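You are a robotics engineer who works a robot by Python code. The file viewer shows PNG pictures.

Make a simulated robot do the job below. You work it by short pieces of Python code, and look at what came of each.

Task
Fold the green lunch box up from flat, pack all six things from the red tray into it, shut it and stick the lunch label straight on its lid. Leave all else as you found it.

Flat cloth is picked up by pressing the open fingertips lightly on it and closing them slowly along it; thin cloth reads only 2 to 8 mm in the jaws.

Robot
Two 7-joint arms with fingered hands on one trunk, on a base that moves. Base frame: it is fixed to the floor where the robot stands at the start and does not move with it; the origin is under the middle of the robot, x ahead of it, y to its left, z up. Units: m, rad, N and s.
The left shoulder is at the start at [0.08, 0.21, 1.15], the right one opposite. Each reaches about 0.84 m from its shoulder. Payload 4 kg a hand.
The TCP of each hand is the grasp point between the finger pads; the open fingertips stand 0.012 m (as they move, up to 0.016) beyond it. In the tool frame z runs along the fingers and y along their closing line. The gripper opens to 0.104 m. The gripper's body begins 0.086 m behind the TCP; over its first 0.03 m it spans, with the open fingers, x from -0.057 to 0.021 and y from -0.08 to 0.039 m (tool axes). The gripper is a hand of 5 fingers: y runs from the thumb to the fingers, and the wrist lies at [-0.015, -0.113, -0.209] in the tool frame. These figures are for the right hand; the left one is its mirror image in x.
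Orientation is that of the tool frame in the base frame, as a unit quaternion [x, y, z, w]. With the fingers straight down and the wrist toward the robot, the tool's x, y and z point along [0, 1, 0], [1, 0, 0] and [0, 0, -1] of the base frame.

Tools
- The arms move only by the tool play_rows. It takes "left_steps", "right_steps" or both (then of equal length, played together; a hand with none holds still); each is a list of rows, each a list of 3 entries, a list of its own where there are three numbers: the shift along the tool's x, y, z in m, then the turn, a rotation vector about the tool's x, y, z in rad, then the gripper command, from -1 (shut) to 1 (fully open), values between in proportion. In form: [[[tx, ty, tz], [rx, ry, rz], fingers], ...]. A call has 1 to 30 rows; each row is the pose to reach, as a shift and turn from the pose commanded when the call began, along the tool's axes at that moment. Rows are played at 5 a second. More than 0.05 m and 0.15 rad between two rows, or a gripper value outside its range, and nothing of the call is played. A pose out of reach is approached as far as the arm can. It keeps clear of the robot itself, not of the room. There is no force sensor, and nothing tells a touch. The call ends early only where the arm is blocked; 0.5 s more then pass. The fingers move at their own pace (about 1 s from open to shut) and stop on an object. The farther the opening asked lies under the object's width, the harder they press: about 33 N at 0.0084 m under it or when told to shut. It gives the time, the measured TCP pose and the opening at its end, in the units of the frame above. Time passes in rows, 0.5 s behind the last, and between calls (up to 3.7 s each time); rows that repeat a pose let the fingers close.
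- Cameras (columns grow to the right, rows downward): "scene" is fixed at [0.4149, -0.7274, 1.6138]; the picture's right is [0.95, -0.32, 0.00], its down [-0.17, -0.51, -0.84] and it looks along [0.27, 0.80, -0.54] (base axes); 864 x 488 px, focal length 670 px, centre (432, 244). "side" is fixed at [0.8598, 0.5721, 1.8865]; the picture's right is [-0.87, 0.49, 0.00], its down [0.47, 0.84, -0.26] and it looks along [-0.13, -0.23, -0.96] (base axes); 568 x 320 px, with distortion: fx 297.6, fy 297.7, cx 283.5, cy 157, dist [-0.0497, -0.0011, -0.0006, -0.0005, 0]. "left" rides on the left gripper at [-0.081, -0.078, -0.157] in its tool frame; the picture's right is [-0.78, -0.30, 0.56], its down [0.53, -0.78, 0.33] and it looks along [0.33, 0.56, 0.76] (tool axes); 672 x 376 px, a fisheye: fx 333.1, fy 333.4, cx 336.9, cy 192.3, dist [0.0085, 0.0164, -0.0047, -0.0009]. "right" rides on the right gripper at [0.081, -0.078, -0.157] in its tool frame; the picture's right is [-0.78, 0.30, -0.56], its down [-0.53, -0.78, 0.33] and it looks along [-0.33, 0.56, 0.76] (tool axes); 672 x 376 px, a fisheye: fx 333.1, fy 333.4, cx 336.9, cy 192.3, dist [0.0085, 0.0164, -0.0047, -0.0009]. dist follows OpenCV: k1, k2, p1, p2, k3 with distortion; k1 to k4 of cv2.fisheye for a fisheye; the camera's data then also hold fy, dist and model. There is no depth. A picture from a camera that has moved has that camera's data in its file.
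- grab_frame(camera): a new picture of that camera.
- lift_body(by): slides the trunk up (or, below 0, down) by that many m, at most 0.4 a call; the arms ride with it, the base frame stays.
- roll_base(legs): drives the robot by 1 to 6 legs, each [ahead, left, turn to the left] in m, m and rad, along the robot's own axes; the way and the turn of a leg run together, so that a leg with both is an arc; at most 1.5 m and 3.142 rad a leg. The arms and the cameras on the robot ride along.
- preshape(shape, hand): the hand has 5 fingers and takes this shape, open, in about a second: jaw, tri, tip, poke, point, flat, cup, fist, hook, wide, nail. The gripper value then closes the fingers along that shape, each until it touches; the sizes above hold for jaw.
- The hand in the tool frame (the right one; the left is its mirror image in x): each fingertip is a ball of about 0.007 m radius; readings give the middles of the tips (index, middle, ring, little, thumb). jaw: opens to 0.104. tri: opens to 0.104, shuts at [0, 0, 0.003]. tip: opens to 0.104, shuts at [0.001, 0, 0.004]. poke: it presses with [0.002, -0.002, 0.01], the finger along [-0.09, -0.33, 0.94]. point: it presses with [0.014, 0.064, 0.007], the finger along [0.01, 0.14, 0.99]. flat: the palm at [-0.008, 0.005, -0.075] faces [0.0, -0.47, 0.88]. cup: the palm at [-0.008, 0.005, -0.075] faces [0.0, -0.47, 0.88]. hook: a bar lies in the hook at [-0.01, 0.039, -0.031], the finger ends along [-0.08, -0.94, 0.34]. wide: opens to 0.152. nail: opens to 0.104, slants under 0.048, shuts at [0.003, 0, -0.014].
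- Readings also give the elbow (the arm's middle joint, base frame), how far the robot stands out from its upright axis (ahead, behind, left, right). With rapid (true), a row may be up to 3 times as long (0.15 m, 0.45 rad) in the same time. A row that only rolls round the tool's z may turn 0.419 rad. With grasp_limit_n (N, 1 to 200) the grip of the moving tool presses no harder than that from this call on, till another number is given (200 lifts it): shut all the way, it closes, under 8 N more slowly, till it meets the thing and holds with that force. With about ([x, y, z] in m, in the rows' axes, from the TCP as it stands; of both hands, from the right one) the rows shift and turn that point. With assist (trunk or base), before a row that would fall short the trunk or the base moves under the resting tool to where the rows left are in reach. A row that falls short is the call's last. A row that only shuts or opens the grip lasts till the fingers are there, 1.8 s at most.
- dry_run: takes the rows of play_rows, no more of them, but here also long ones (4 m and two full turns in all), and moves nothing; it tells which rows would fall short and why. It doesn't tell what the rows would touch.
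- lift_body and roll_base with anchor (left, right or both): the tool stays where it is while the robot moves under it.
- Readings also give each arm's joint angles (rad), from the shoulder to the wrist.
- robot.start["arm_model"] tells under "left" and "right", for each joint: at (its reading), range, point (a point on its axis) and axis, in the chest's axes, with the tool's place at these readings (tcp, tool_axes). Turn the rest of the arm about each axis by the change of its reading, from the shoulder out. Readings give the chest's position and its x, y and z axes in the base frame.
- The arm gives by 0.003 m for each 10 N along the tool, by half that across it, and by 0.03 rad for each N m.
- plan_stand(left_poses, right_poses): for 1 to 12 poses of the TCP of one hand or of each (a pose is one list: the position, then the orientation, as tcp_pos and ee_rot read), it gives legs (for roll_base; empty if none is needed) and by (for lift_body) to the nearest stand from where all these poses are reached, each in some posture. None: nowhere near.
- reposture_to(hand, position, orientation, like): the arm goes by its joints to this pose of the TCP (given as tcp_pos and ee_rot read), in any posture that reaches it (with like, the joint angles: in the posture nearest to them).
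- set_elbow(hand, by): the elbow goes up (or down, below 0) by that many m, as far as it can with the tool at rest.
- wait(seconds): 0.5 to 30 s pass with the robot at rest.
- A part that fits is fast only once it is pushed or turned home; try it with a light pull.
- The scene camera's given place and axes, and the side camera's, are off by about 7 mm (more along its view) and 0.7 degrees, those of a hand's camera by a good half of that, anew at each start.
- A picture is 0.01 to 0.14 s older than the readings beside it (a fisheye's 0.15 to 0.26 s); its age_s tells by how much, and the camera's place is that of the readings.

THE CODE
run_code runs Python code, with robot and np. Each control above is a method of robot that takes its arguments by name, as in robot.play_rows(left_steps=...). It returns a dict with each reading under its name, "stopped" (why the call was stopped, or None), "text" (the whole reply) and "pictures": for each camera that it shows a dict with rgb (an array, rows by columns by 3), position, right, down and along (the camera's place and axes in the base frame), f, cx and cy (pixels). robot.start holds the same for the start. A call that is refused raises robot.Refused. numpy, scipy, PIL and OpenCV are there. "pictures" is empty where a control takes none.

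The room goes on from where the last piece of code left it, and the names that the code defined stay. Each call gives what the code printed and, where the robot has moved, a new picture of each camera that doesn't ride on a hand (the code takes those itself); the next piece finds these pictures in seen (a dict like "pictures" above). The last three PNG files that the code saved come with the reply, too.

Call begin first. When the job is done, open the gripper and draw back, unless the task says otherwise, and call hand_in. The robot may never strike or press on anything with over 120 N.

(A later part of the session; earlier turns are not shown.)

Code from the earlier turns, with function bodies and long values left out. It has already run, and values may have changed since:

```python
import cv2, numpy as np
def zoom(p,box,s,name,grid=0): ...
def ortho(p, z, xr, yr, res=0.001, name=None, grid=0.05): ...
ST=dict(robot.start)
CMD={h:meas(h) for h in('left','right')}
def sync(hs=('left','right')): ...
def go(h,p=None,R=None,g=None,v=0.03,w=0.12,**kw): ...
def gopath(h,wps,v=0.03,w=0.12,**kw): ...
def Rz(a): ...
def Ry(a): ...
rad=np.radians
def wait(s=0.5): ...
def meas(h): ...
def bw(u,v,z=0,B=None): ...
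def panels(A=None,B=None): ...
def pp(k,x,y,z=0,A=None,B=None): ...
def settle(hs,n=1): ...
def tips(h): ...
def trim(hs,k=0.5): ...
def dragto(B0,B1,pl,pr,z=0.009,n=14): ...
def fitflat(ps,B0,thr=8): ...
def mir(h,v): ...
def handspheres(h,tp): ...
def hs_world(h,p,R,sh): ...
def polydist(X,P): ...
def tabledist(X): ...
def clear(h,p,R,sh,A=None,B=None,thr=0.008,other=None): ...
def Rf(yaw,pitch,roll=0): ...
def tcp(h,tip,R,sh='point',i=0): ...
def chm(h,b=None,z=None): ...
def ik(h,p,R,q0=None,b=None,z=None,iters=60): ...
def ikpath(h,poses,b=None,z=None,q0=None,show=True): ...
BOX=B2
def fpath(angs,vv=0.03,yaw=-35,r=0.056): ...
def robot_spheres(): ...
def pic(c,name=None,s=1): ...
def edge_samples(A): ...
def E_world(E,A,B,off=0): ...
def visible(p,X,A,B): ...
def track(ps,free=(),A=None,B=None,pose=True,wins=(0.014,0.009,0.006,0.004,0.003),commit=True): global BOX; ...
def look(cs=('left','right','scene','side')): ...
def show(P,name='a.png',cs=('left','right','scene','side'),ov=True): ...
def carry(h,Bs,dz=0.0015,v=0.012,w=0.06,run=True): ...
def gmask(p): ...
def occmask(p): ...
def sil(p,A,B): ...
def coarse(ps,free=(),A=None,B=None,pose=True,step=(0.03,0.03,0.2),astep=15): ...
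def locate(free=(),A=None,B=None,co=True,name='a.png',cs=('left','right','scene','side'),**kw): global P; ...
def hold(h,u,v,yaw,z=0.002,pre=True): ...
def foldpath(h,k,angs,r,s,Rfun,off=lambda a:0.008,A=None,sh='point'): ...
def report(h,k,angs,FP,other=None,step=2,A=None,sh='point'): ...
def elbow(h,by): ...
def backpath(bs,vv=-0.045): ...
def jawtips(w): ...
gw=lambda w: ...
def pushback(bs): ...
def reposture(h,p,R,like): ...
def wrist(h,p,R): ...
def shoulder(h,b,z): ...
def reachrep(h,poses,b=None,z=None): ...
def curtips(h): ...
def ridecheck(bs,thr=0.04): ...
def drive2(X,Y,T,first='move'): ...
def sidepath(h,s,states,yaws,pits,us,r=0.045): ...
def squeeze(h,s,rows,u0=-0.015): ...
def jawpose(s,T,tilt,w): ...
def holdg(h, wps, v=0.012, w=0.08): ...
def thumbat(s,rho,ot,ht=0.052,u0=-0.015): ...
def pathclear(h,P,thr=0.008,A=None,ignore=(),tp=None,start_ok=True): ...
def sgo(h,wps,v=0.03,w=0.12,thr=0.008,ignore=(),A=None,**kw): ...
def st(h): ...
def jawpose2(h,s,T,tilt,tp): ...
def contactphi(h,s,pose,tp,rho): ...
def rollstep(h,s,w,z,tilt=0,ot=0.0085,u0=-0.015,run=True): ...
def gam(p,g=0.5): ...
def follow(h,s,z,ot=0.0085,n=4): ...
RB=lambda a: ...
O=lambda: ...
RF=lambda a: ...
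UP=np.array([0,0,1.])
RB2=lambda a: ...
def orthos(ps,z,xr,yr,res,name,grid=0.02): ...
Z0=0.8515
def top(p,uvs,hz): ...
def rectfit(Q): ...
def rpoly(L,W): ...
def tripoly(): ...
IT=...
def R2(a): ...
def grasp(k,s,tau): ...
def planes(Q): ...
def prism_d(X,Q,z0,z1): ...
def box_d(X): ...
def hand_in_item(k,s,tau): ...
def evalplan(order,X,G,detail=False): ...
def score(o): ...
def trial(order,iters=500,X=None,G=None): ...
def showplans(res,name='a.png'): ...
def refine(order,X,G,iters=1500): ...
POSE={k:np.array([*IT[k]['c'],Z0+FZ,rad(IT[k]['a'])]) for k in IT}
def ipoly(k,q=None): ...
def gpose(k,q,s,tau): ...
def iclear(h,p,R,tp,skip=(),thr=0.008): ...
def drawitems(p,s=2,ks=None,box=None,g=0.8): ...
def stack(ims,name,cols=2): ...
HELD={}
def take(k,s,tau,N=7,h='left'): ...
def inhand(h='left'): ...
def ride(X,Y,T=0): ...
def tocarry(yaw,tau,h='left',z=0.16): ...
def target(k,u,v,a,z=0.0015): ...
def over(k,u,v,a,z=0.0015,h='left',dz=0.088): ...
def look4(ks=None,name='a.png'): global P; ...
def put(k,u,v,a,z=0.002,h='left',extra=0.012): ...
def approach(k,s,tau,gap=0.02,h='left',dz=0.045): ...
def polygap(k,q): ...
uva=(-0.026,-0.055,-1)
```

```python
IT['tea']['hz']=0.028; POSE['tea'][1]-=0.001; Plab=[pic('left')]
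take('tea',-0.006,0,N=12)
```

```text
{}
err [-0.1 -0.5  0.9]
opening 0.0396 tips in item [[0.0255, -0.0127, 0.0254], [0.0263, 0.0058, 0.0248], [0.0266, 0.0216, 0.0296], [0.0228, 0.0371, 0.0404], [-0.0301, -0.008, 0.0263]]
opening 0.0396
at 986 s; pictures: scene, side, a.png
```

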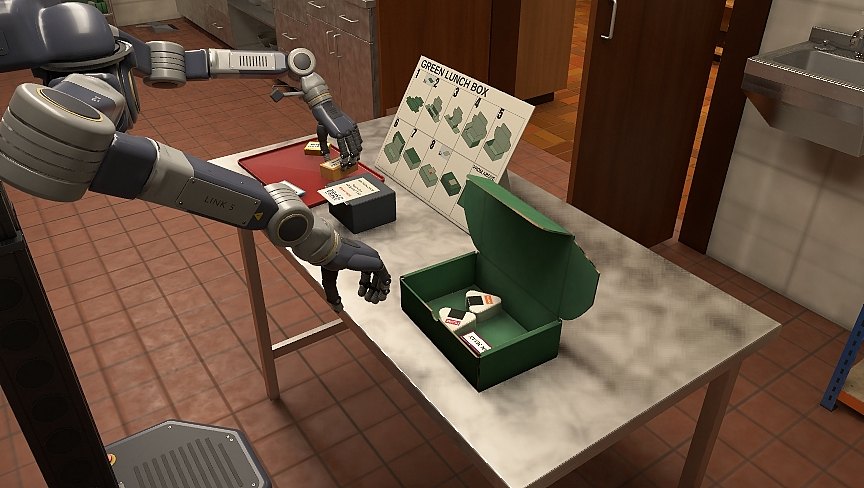

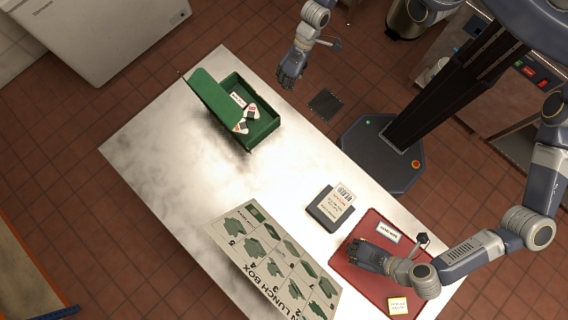

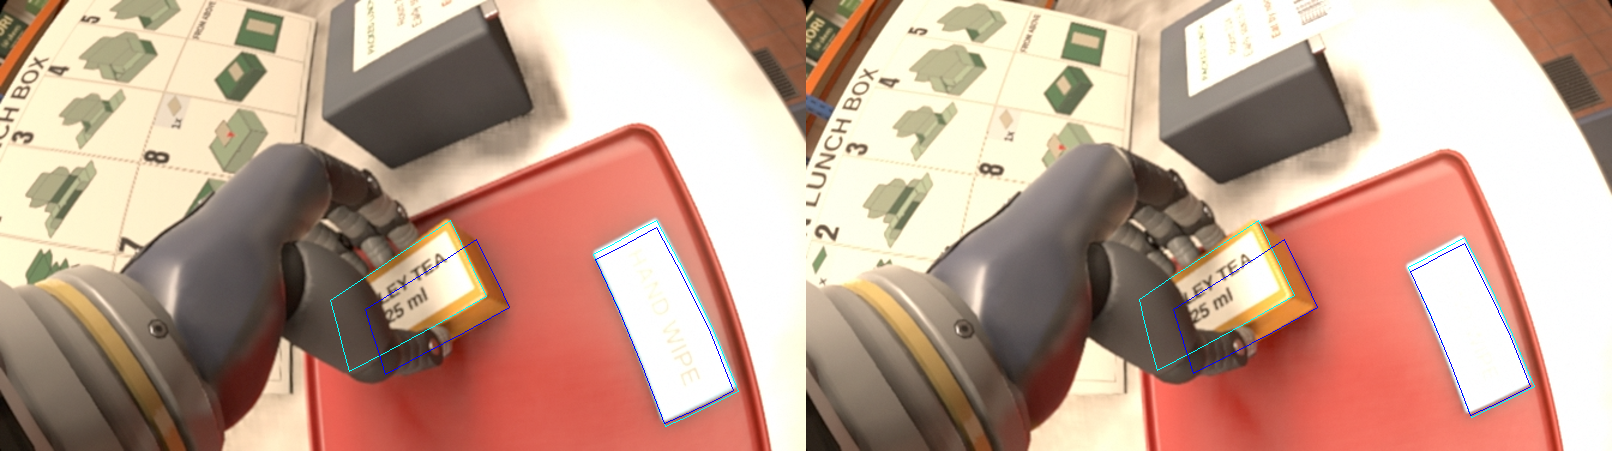

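```python
tocarry(-25,0); ride(-0.44,0.10); inhand()
if ST['left_joint angles'][1]<0.7: elbow('left',0.1); sync(['left'])
locate(['F','B','lid'],co=False,name=None)
uva=(0.017,-0.051,0); print(polygap('tea',np.r_[bw(*uva[:2],0),BOX[2]+rad(uva[2])]))
over('tea',*uva); print(ST['left_opening']); drawitems(pic('left'),1.4,['salmon','plum','jelly','tea']).save('b.png')
assert ST['left_opening']>0.036
```

```text
every row is in reach
left fingertips at the last pose, as now bent (base frame): [[0.526, 0.736, 1.01], [0.529, 0.754, 1.01], [0.531, 0.769, 1.013], [0.53, 0.785, 1.026], [0.471, 0.751, 1.011]]
left at [0.07   0.981  1.0107] err mm [ 1.9 -0.2 -1.8] ang 0.003 open 0.0403 t 988.9
[1.18, 1.004, -1.501, 1.984, 0.883, -1.216, 0.286]
ride: clear
base [-0.4316  0.0863  0.0225] None
BOX [ 0.1544  0.2972 -0.0472] {'F': 86.9, 'B': 86.2, 'lid': 1.2} res 0.4 [230, 366, 353]
({'jelly': 8.7, 'plum': 10.2}, array([-0.005, -0.093]), array([ 0.039, -0.009]))
left shoulder-wrist 0.33..0.46 wrist ahead 0.39..0.49 left 0.16..0.17 z 1.09..1.19
0 B:f1p 6 | lid:f2p 8 {'jelly': (-0.1, 'tht')}
0.03 lid:f1p 7 {}
0.06 lid:f1p 9 {}
every row is in reach
left fingertips at the last pose, as now bent (base frame): [[0.829, 0.062, 0.877], [0.825, 0.08, 0.877], [0.821, 0.096, 0.881], [0.813, 0.11, 0.892], [0.772, 0.056, 0.878]]
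left at [0.1687 0.2425 0.9666] err mm [-0.4  3.2 -2.8] ang 0.002 open 0.0397 t 997.4
[0.689, 0.991, -1.347, 1.497, 0.583, -1.173, 0.677]
0.0397
at 998 s; pictures: scene, side, b.png
```

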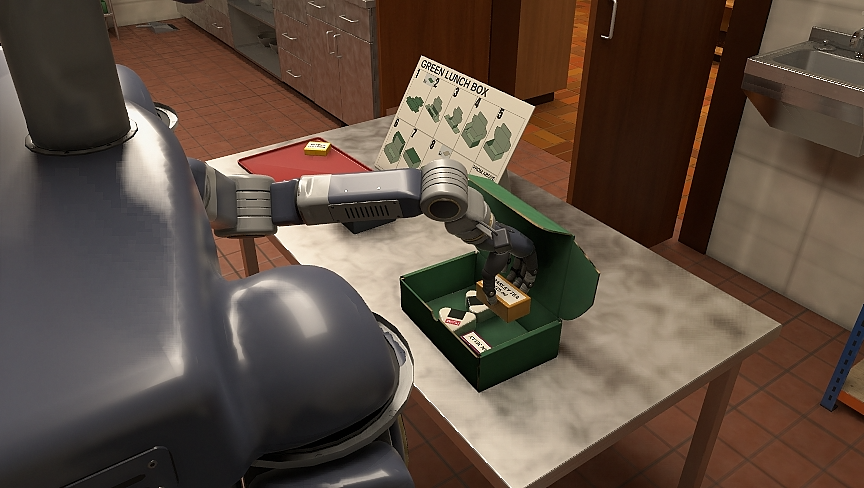

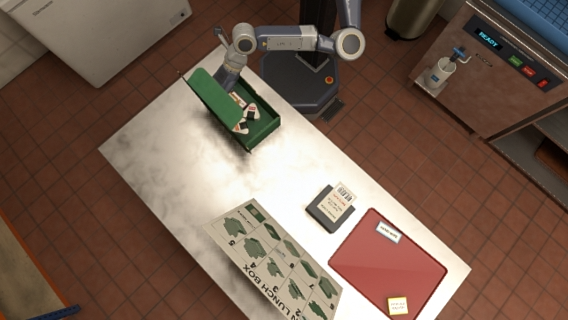

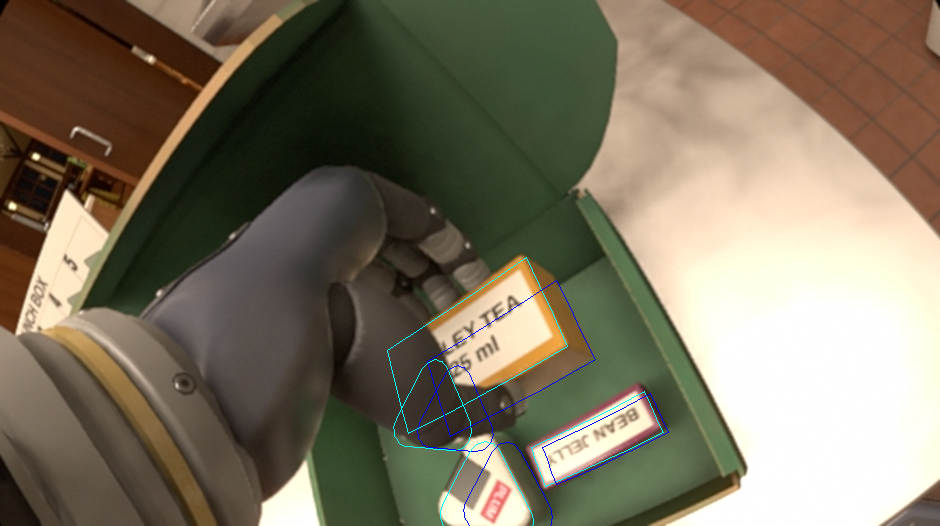

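```python
put('tea',*uva,extra=0.011); locate(['F','B','lid'],co=False,name=None); look4(['salmon','plum','jelly','tea'])
# grips for the radish
for a,w_,P_ in((47.3,0.051,rpoly(0.051,0.061)),(-42.7,0.061,rpoly(0.061,0.051))):
    IT['radish'].update(P=P_,w=w_); POSE['radish'][3]=rad(a)
    for s,tau in((-0.006,0),(-0.01,0),(-0.004,12),(-0.004,20)):
        p,R=gpose('radish',POSE['radish'],s,tau); print(a,s,tau,iclear('left',p,R,jawtips(w_+0.016),skip=('radish',)))
```

```text
err [ 1.3  0.8 -1. ]
err [-0.   0.3  1.1] item [ 0.017  -0.0507  0.0031]
opening 0.0503
left at [0.0609 0.2453 0.975 ] err mm [-0.8  1.  -2.5] ang 0.008 open 0.0488 t 1008.2
BOX [ 0.1545  0.2961 -0.0455] {'F': 86.7, 'B': 85.2, 'lid': 2.8} res 0.43 [298, 323, 308]
47.3 -0.006 0 {'rim': (-4.1, 'f0t'), 'floor': (1.2, 'f1t')}
47.3 -0.01 0 {'rim': (-4.6, 'f0t'), 'floor': (1.2, 'f1t')}
47.3 -0.004 12 {'rim': (-2.8, 'f0t'), 'floor': (0.8, 'f0t')}
47.3 -0.004 20 {'rim': (-2.2, 'f0t'), 'floor': (0.2, 'f0t')}
-42.7 -0.006 0 {'rim': (-3.0, 'f1t'), 'floor': (1.7, 'f1t')}
-42.7 -0.01 0 {'rim': (-0.8, 'f2t'), 'floor': (1.7, 'f1t')}
-42.7 -0.004 12 {'rim': (-2.2, 'f1t'), 'floor': (1.3, 'f0t')}
-42.7 -0.004 20 {'rim': (-0.6, 'f1t'), 'floor': (0.7, 'f0t')}
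at 1009 s; pictures: scene, side, a.png
```

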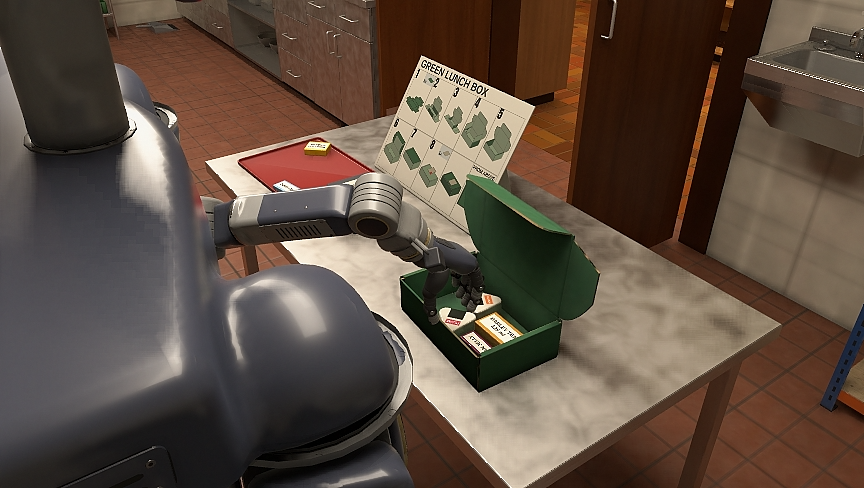

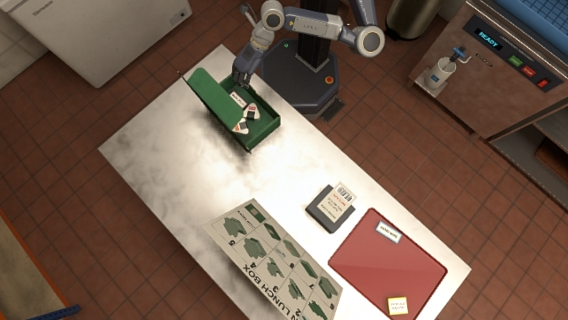

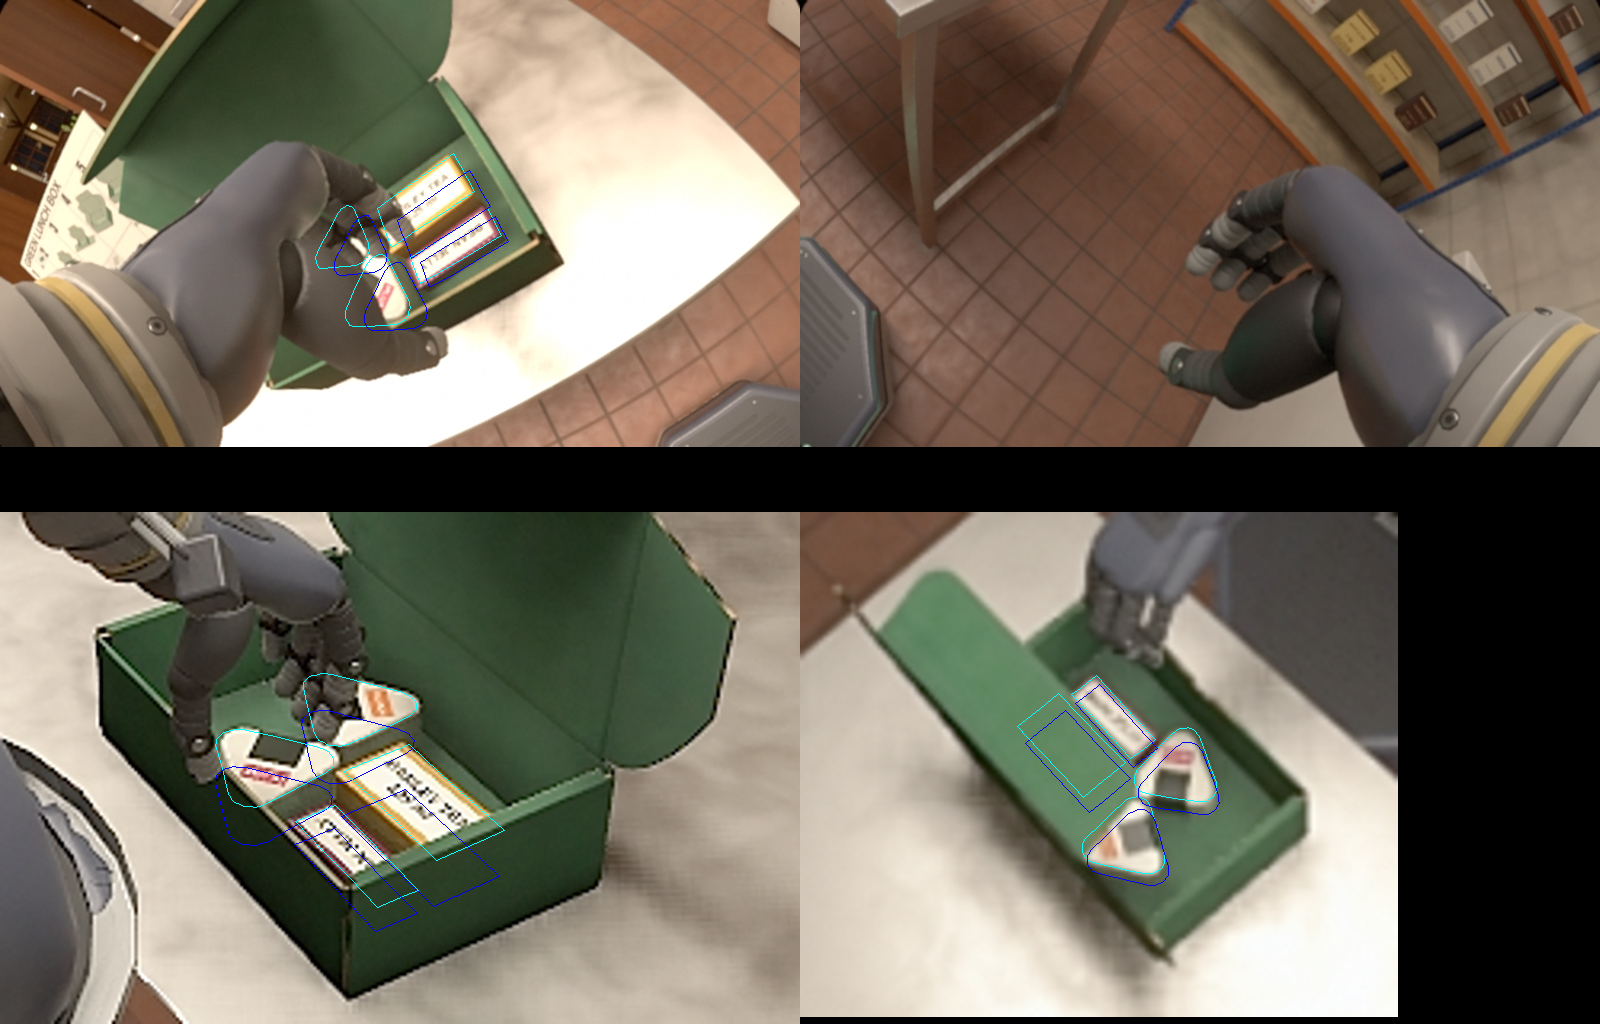

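```python
IT['radish']['hz']=0.0155
for a,u,v in((0,0.008,-0.05),(-90,0.017,-0.036),(-75,0.017,-0.04)):
    q=np.r_[bw(u,v,0.0335),BOX[2]+rad(a)]; p,R=gpose('radish',q,-0.008,16)
    print(a,[clear('left',p+d*UP,R,jawtips(0.068),thr=0.012) for d in(0,0.03,0.06)],iclear('left',p,R,jawtips(0.068),skip=('radish',)))
tocarry(-35,8); ride(-0.39,0.88)
approach('radish',-0.008,16,gap=0.014,dz=0.04)
```

```text
0 ['', '', ''] {'tea': (6.2, 'f0t')}
-90 ['', '', 'T:wrist 10'] {'tea': (1.0, 'f0t')}
-75 ['Ri:f0m 11', '', ''] {'tea': (1.0, 'f0t')}
every row is in reach
left fingertips at the last pose, as now bent (base frame): [[0.685, 0.043, 1.006], [0.691, 0.058, 1.008], [0.696, 0.074, 1.015], [0.703, 0.085, 1.029], [0.626, 0.069, 1.008]]
left at [0.0283 0.2759 1.0108] err mm [-0.2 -0.4 -1.7] ang 0.003 open 0.0488 t 1010.6
[1.237, 1.061, -1.58, 2.042, 0.901, -1.136, 0.098]
ride: clear
base [-0.3934  0.8846  0.0065] None
radish {'rim': (0.4, 'f1t'), 'floor': (1.4, 'f0t')}
left shoulder-wrist 0.32..0.50 wrist ahead 0.39..0.53 left 0.24..0.28 z 1.08..1.21
every row is in reach
left fingertips at the last pose, as now bent (base frame): [[0.661, 0.909, 0.869], [0.669, 0.923, 0.874], [0.676, 0.937, 0.882], [0.684, 0.945, 0.898], [0.606, 0.943, 0.872]]
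left at [0.2452 1.1166 0.9143] err mm [ 0.6 -3.   1.8] ang 0.005 open 0.0773 t 1018.7
[0.764, 1.066, -1.475, 1.15, 1.077, -0.752, -0.457] 0.0773
at 1020 s; pictures: scene, side, b.png
```

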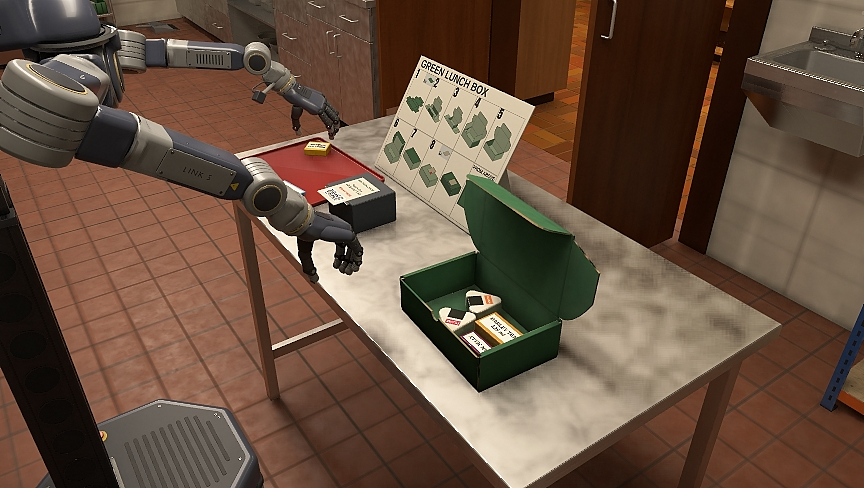

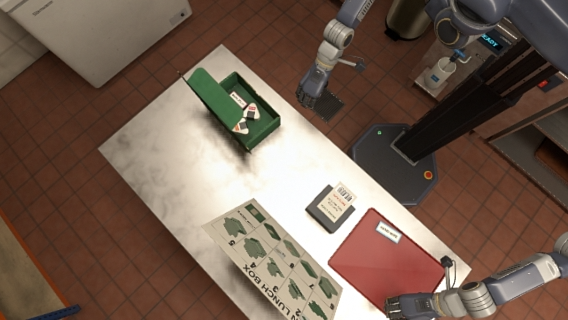

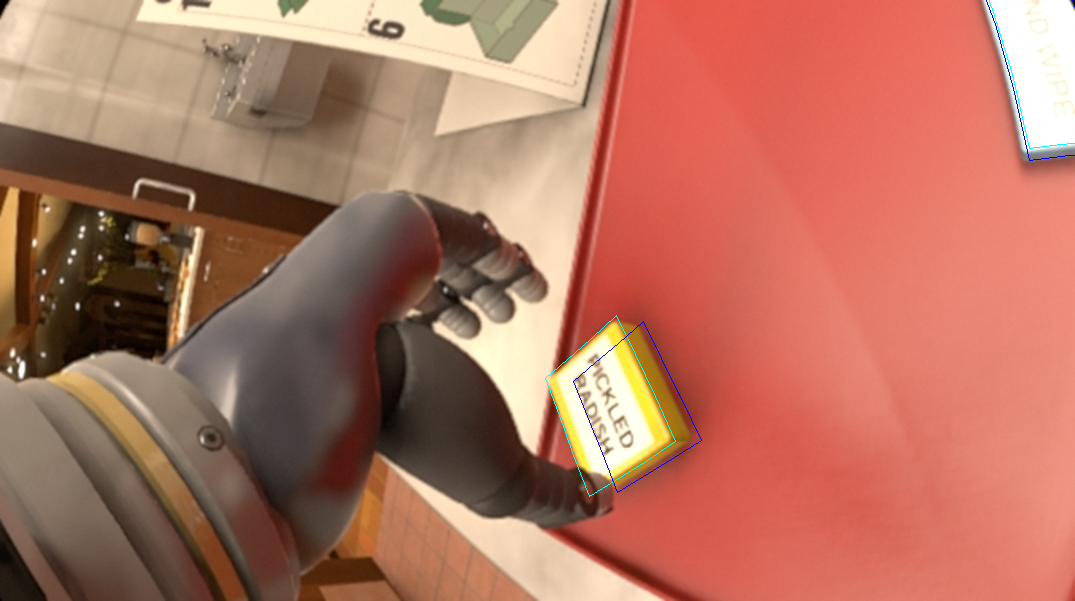

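```python
POSE['radish'][:2]-=0.003*np.array([np.cos(POSE['radish'][3]),np.sin(POSE['radish'][3])])
take('radish',-0.007,16,N=8)
```

```text
{'radish': (6.0, 'f0t'), 'rim': (3.1, 'f1t'), 'floor': (3.3, 'f0t')}
err [-1.5 -1.3 -0.2]
opening 0.0528 tips in item [[0.0309, -0.0129, 0.0104], [0.0313, 0.0025, 0.0147], [0.0265, 0.018, 0.0231], [0.027, 0.029, 0.0394], [-0.0396, -0.0078, 0.0123]]
opening 0.0524
at 1027 s; pictures: scene, side, a.png
```

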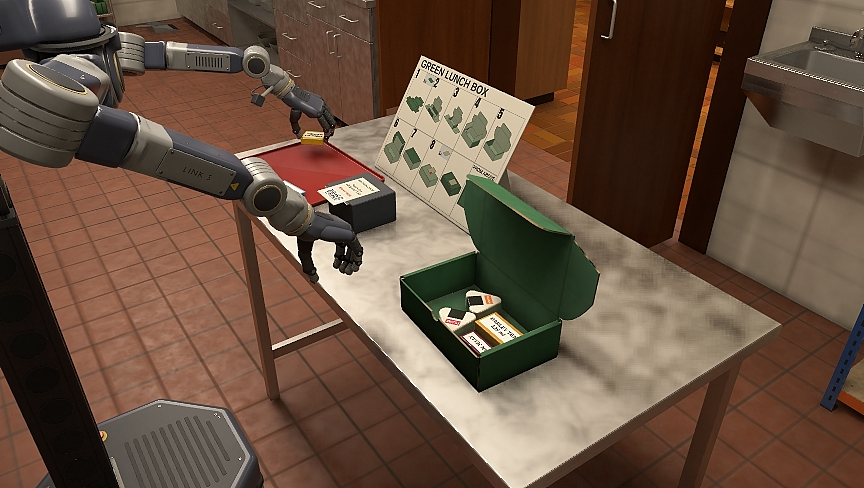

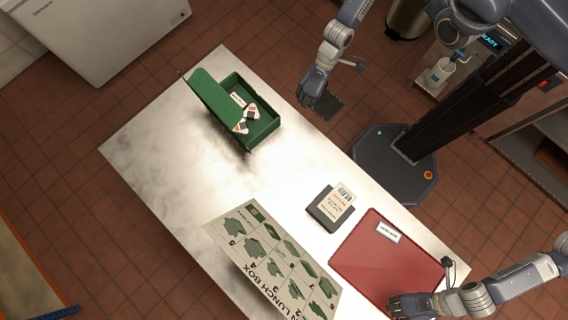

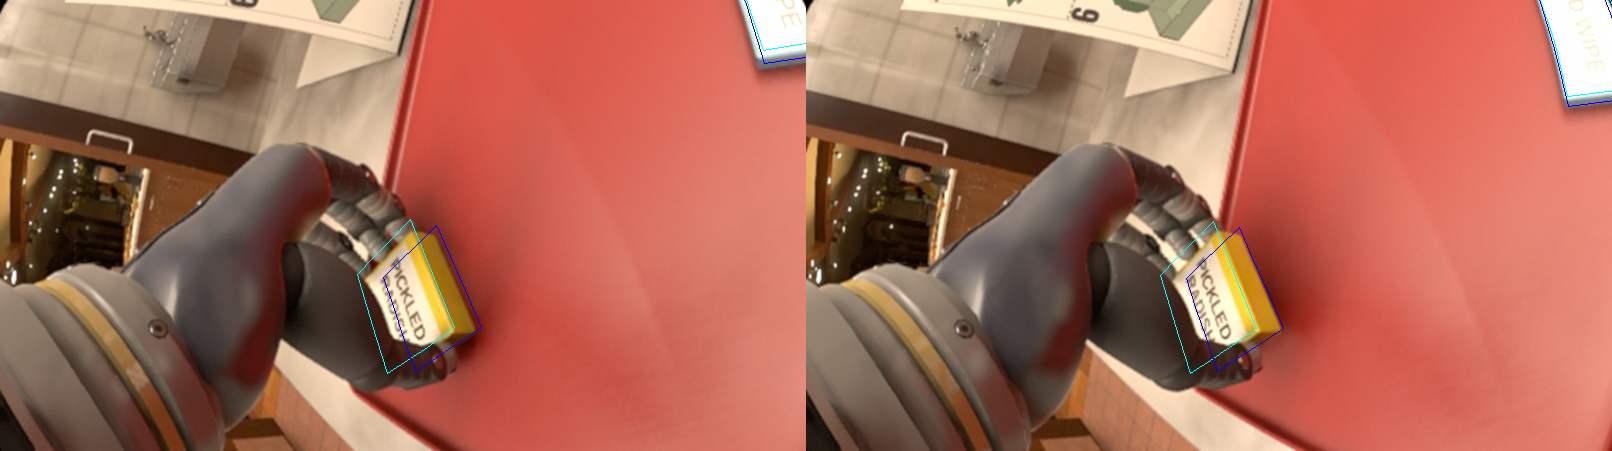

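```python
HELD['t']=HELD['t']-0.004*HELD['R'][:,0]; IT['radish'].update(P=rpoly(0.058,0.049),w=0.057)
tocarry(-25,12); ride(-0.44,0.10); inhand()
if ST['left_joint angles'][1]<0.7: elbow('left',0.1); sync(['left'])
locate(['F','B','lid'],co=False,name=None)
uva=(0.012,-0.05,0)
over('radish',*uva,z=0.0335); print(ST['left_opening']); look4(['salmon','plum','jelly','tea','radish'])
```

```text
every row is in reach
left fingertips at the last pose, as now bent (base frame): [[0.505, 0.827, 1.008], [0.508, 0.843, 1.012], [0.503, 0.86, 1.019], [0.507, 0.871, 1.034], [0.436, 0.843, 1.01]]
left at [0.0647 1.0772 1.0143] err mm [-1.9  2.7  1.8] ang 0.005 open 0.0524 t 1029.6
[1.108, 1.038, -1.571, 2.073, 0.646, -1.309, 0.403]
ride: clear
base [-0.4429  0.115  -0.0065] None
BOX [ 0.1542  0.2971 -0.0471] {'F': 86.6, 'B': 85.9, 'lid': 1.6} res 0.38 [223, 376, 354]
left shoulder-wrist 0.36..0.47 wrist ahead 0.39..0.50 left 0.09..0.09 z 1.11..1.17
0 B:f1m 7 | lid:f1p 6 {}
0.03 lid:f1p 7 {}
0.06 lid:f1p 9 {}
every row is in reach
left fingertips at the last pose, as now bent (base frame): [[0.831, 0.064, 0.895], [0.828, 0.08, 0.899], [0.817, 0.093, 0.908], [0.817, 0.104, 0.924], [0.761, 0.053, 0.897]]
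left at [0.169  0.2378 0.9567] err mm [1.7 0.3 0.8] ang 0.004 open 0.0523 t 1037.9
[0.456, 1.025, -1.396, 1.398, 0.347, -1.36, 0.792]
0.0523
at 1040 s; pictures: scene, side, a.png
```

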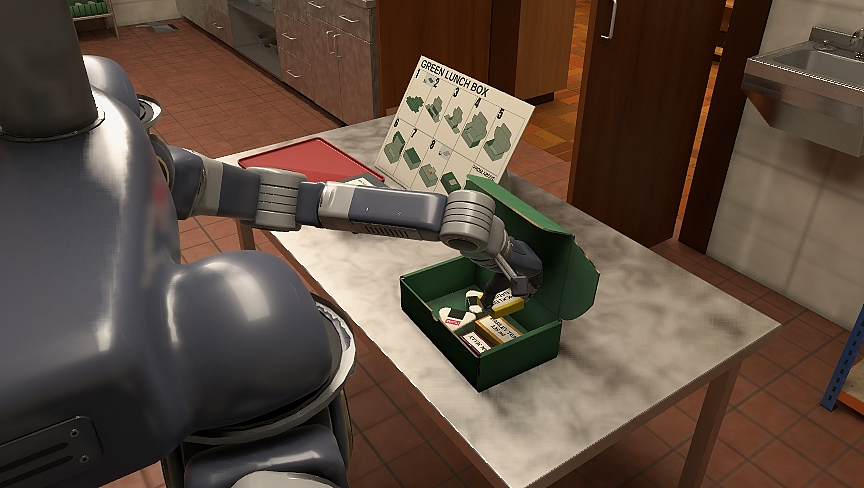

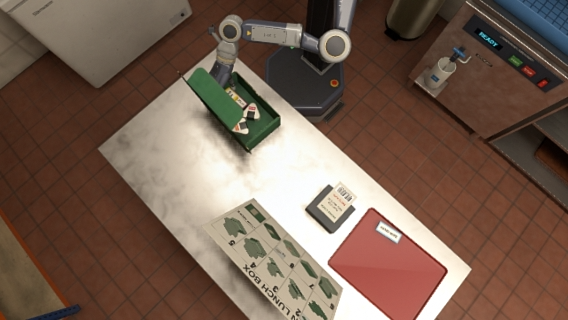

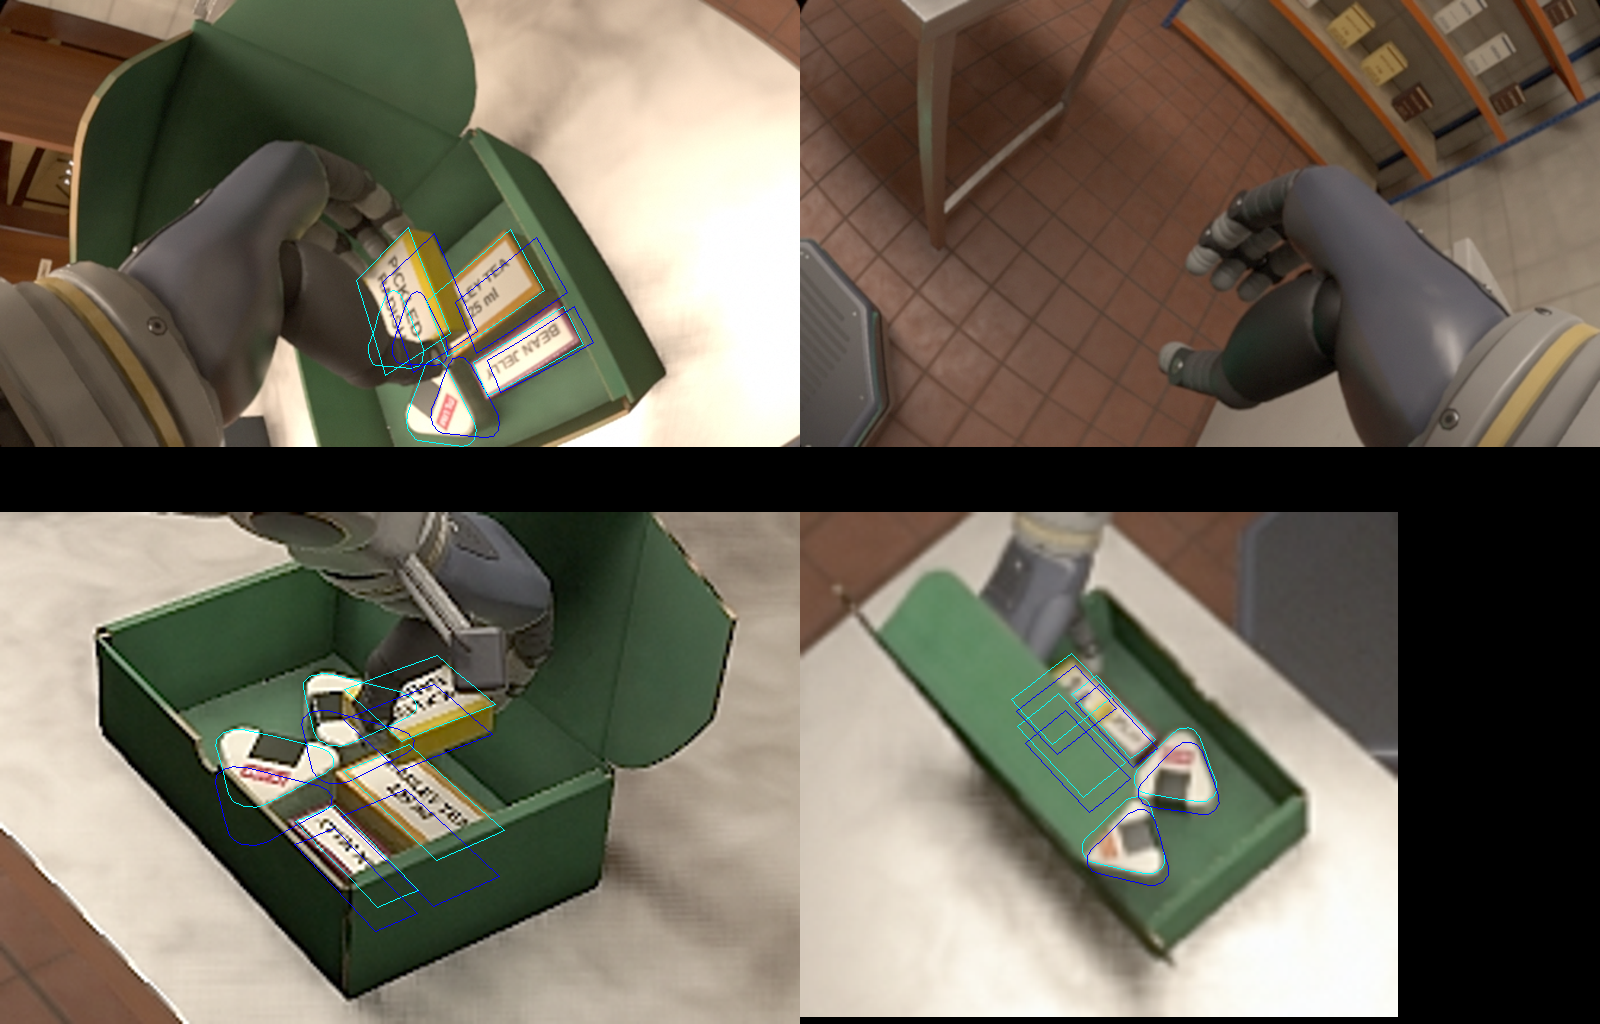

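```python
put('radish',0.011,-0.05,0,z=0.033,extra=0.013); locate(['F','B','lid'],co=False,name=None); look4(['salmon','plum','jelly','tea','radish'])
tocarry(-15,0); ride(-0.45,0.76)
IT['wipe']['hz']=0.012
h='left'; p,R=gpose('wipe',POSE['wipe'],-0.010,0); w_=0.052
for dx,dz in((0,0),(0.003,0),(0.003,0.002),(0.003,0.004),(0.012,0)): print(dx,dz,iclear(h,p+Rz(POSE['wipe'][3])@[dx,0,dz],R,jawtips(w_)))
approach('wipe',-0.010,0,gap=0.018,dz=0.04)
```

```text
err [-0.4  2.8 -1.5]
err [-0.8  1.3  2.6] item [ 0.0102 -0.0488  0.0355]
opening 0.065
left at [0.062  0.2453 0.9787] err mm [0.4 2.8 1.2] ang 0.007 open 0.0651 t 1048.4
BOX [ 0.1543  0.2968 -0.0475] {'F': 86.4, 'B': 85.8, 'lid': 1.9} res 0.42 [216, 313, 308]
every row is in reach
left fingertips at the last pose, as now bent (base frame): [[0.677, 0.079, 1.007], [0.677, 0.096, 1.007], [0.678, 0.112, 1.011], [0.677, 0.128, 1.023], [0.596, 0.084, 1.008]]
left at [0.0183 0.3062 1.0113] err mm [ 1.2  1.2 -1.2] ang 0.005 open 0.0651 t 1051.0
[1.253, 0.913, -1.51, 2.07, 0.728, -1.309, 0.433]
ride: clear
base [-0.4443  0.7671 -0.0215] None
0 0 {'rim': (-5.9, 'tht'), 'floor': (-2.0, 'f1t')}
0.003 0 {'wipe': (7.0, 'tht'), 'rim': (-7.0, 'tht'), 'floor': (-2.0, 'f1t')}
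0.003 0.002 {'wipe': (7.0, 'tht'), 'rim': (-5.0, 'tht'), 'floor': (-0.0, 'f1t')}
0.003 0.004 {'wipe': (7.0, 'tht'), 'rim': (-3.0, 'tht'), 'floor': (2.0, 'f1t')}
0.012 0 {'wipe': (-2.0, 'tht'), 'rim': (-2.3, 'tht'), 'floor': (-2.0, 'f1t')}
wipe {'rim': (-5.9, 'tht'), 'floor': (-2.0, 'f1t')}
left shoulder-wrist 0.30..0.41 wrist ahead 0.37..0.42 left 0.18..0.22 z 1.08..1.21
every row is in reach
left fingertips at the last pose, as now bent (base frame): [[0.578, 0.738, 0.867], [0.57, 0.753, 0.867], [0.564, 0.767, 0.871], [0.557, 0.781, 0.884], [0.504, 0.706, 0.868]]
left at [0.097  0.9479 0.9135] err mm [-0.1 -2.3  4.5] ang 0.007 open 0.0518 t 1058.0
[0.869, 0.761, -1.482, 1.621, 0.246, -1.269, 0.956] 0.0518
at 1060 s; pictures: scene, side, a.png, b.png
```

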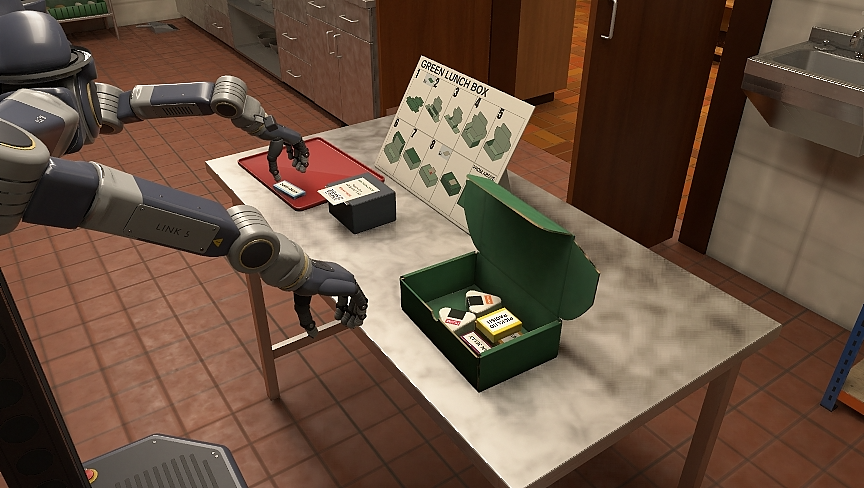

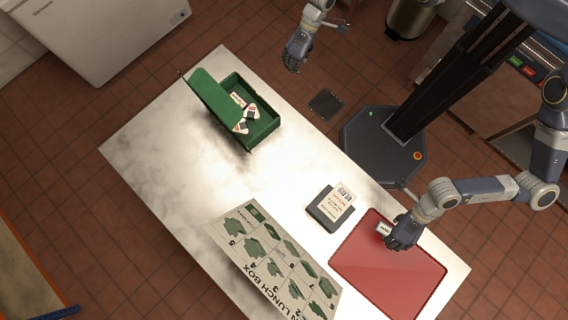

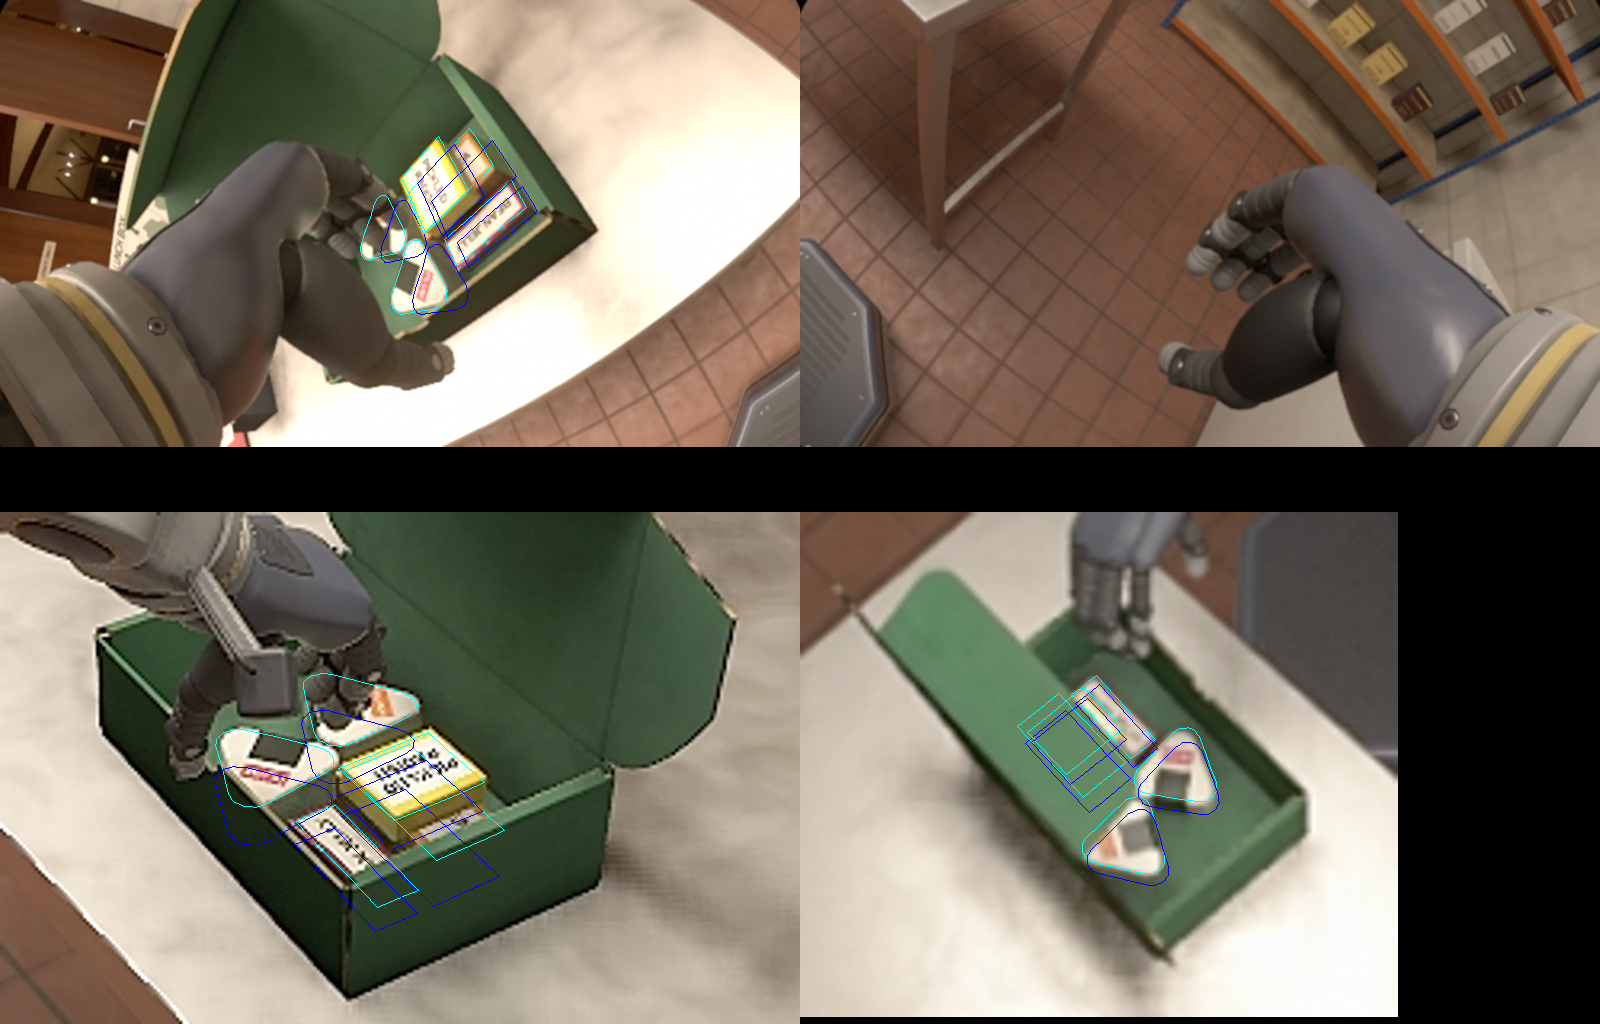

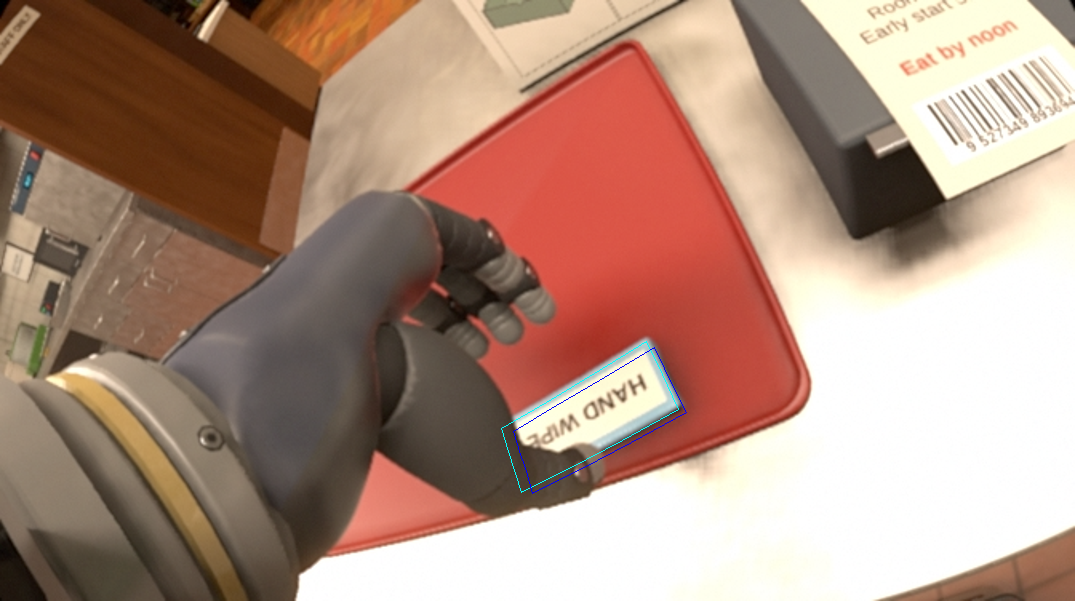

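```python
Plab.append(pic('left'))
h='left'; p,R=gpose('wipe',POSE['wipe'],-0.006,0); ex=Rz(POSE['wipe'][3])@np.array([1.,0,0])
go(h,p+0.006*ex+0.016*UP,R,v=0.012,verbose=False); trim(h); print('err',((meas(h)[0]-CMD[h][0])*1000).round(1))
gopath(h,[(p+dx*ex+dz*UP,R) for dx,dz in((0.007,0.0055),(0.010,0.0035),(0.013,0.001),(0.020,0.0003))],v=0.003); wait(0.5)
print(np.round(np.array(tips(h))-[0,0,Z0],4))
POSE['wipe'][:3]+=0.011*ex; drawitems(pic(h),1.4,['wipe']).save('b.png'); POSE['wipe'][:3]+=0.009*ex
take('wipe',-0.006,0,N=5)
```

```text
err [2.1 0.2 0.3]
left at [0.1162 0.9582 0.8693] err mm [0.3 0.1 0. ] ang 0.006 open 0.0518 t 1064.2
[[0.1491 0.9596 0.0138]
 [0.147  0.9759 0.0141]
 [0.1443 0.9909 0.0186]
 [0.1408 1.0077 0.0313]
 [0.083  0.9522 0.0149]]
{'rim': (4.5, 'tht'), 'floor': (0.7, 'f0t')}
err [ 1.1 -0.5 -1.9]
opening 0.0286 tips in item [[0.0197, -0.0127, 0.009], [0.0195, 0.0046, 0.009], [0.0161, 0.0202, 0.0123], [0.0168, 0.0366, 0.0251], [-0.0265, -0.0064, 0.0094]]
opening 0.0003
at 1071 s; pictures: scene, side, b.png, a.png
```

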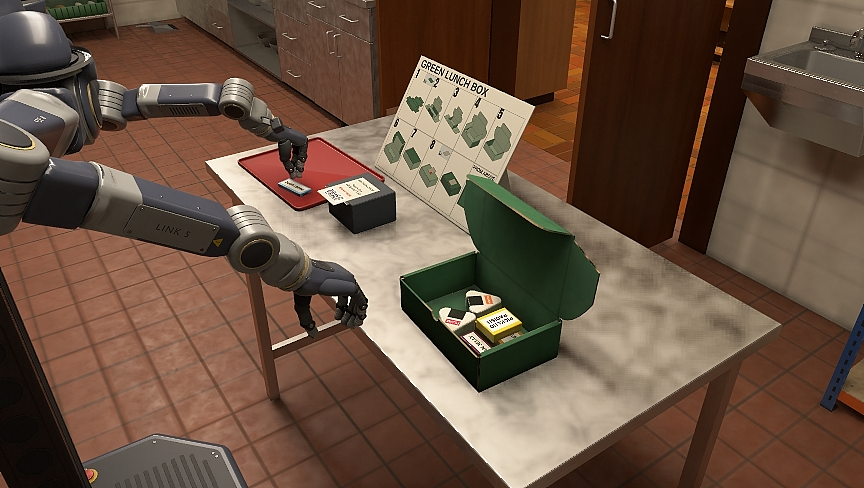

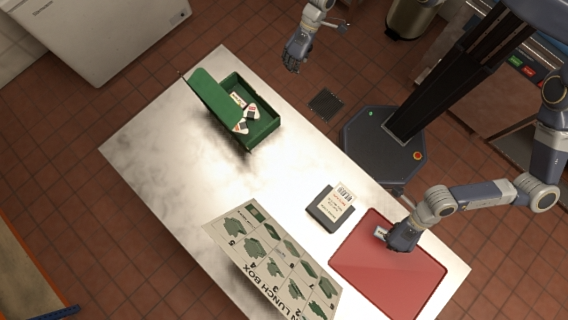

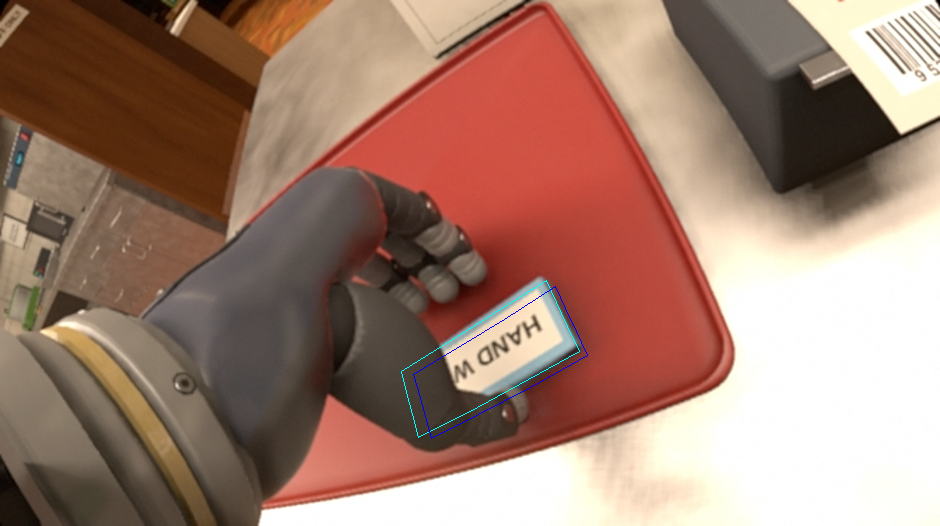

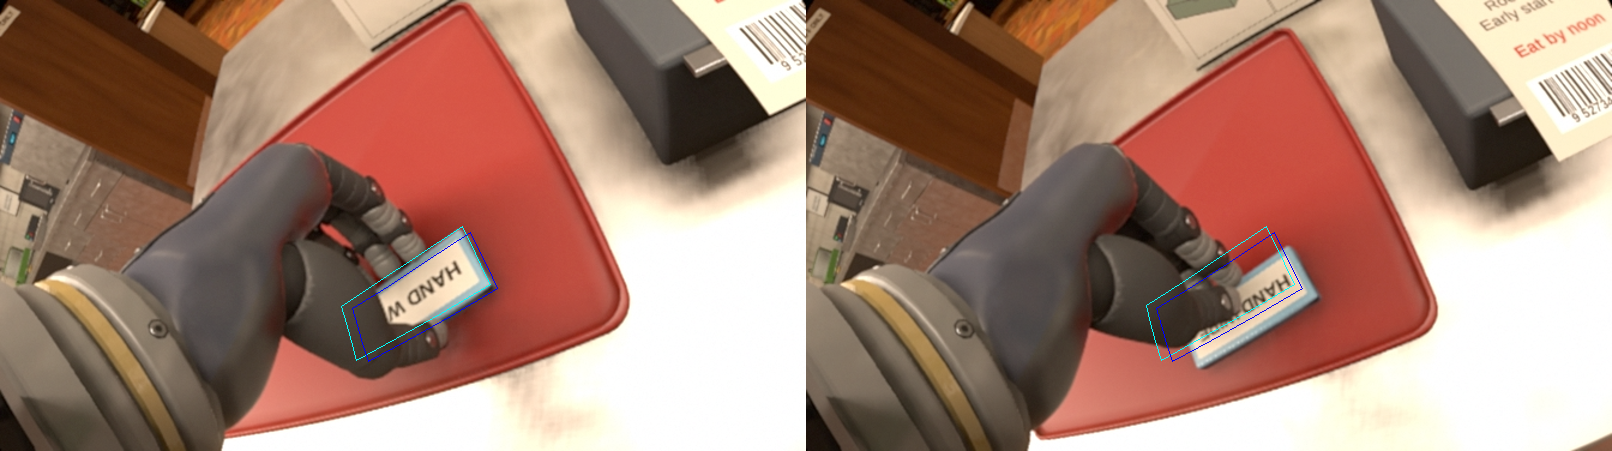

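```python
HELD.clear(); h='left'; p,R=CMD[h]
go(h,p+0.02*UP+np.array([0,0.05,0]),R,g=gw(0.05),v=0.02); wait(0.7)
pa=pic(h); ortho(pa,Z0+0.015,(0.07,0.16),(0.90,1.03),0.00015,'a.png',0.01)
go(h,p+0.01*UP+np.array([-0.02,0.06,0]),Ry(rad(-18))@R,v=0.02); wait(0.7)
pb=pic(h); zoom(gam(pa,0.9),(360,100,560,280),4,'b.png',grid=10); zoom(gam(pb,0.9),(360,100,560,280),4,'c.png',grid=10);
```

```text
left at [0.1159 1.0073 0.9195] err mm [-0.  -0.9  0.5] ang 0.008 open 0.0405 t 1071.8
left at [0.0948 1.0166 0.9113] err mm [-1.1 -1.6  2.3] ang 0.006 open 0.0493 t 1073.6
at 1074 s; pictures: scene, side, a.png, b.png, c.png
```

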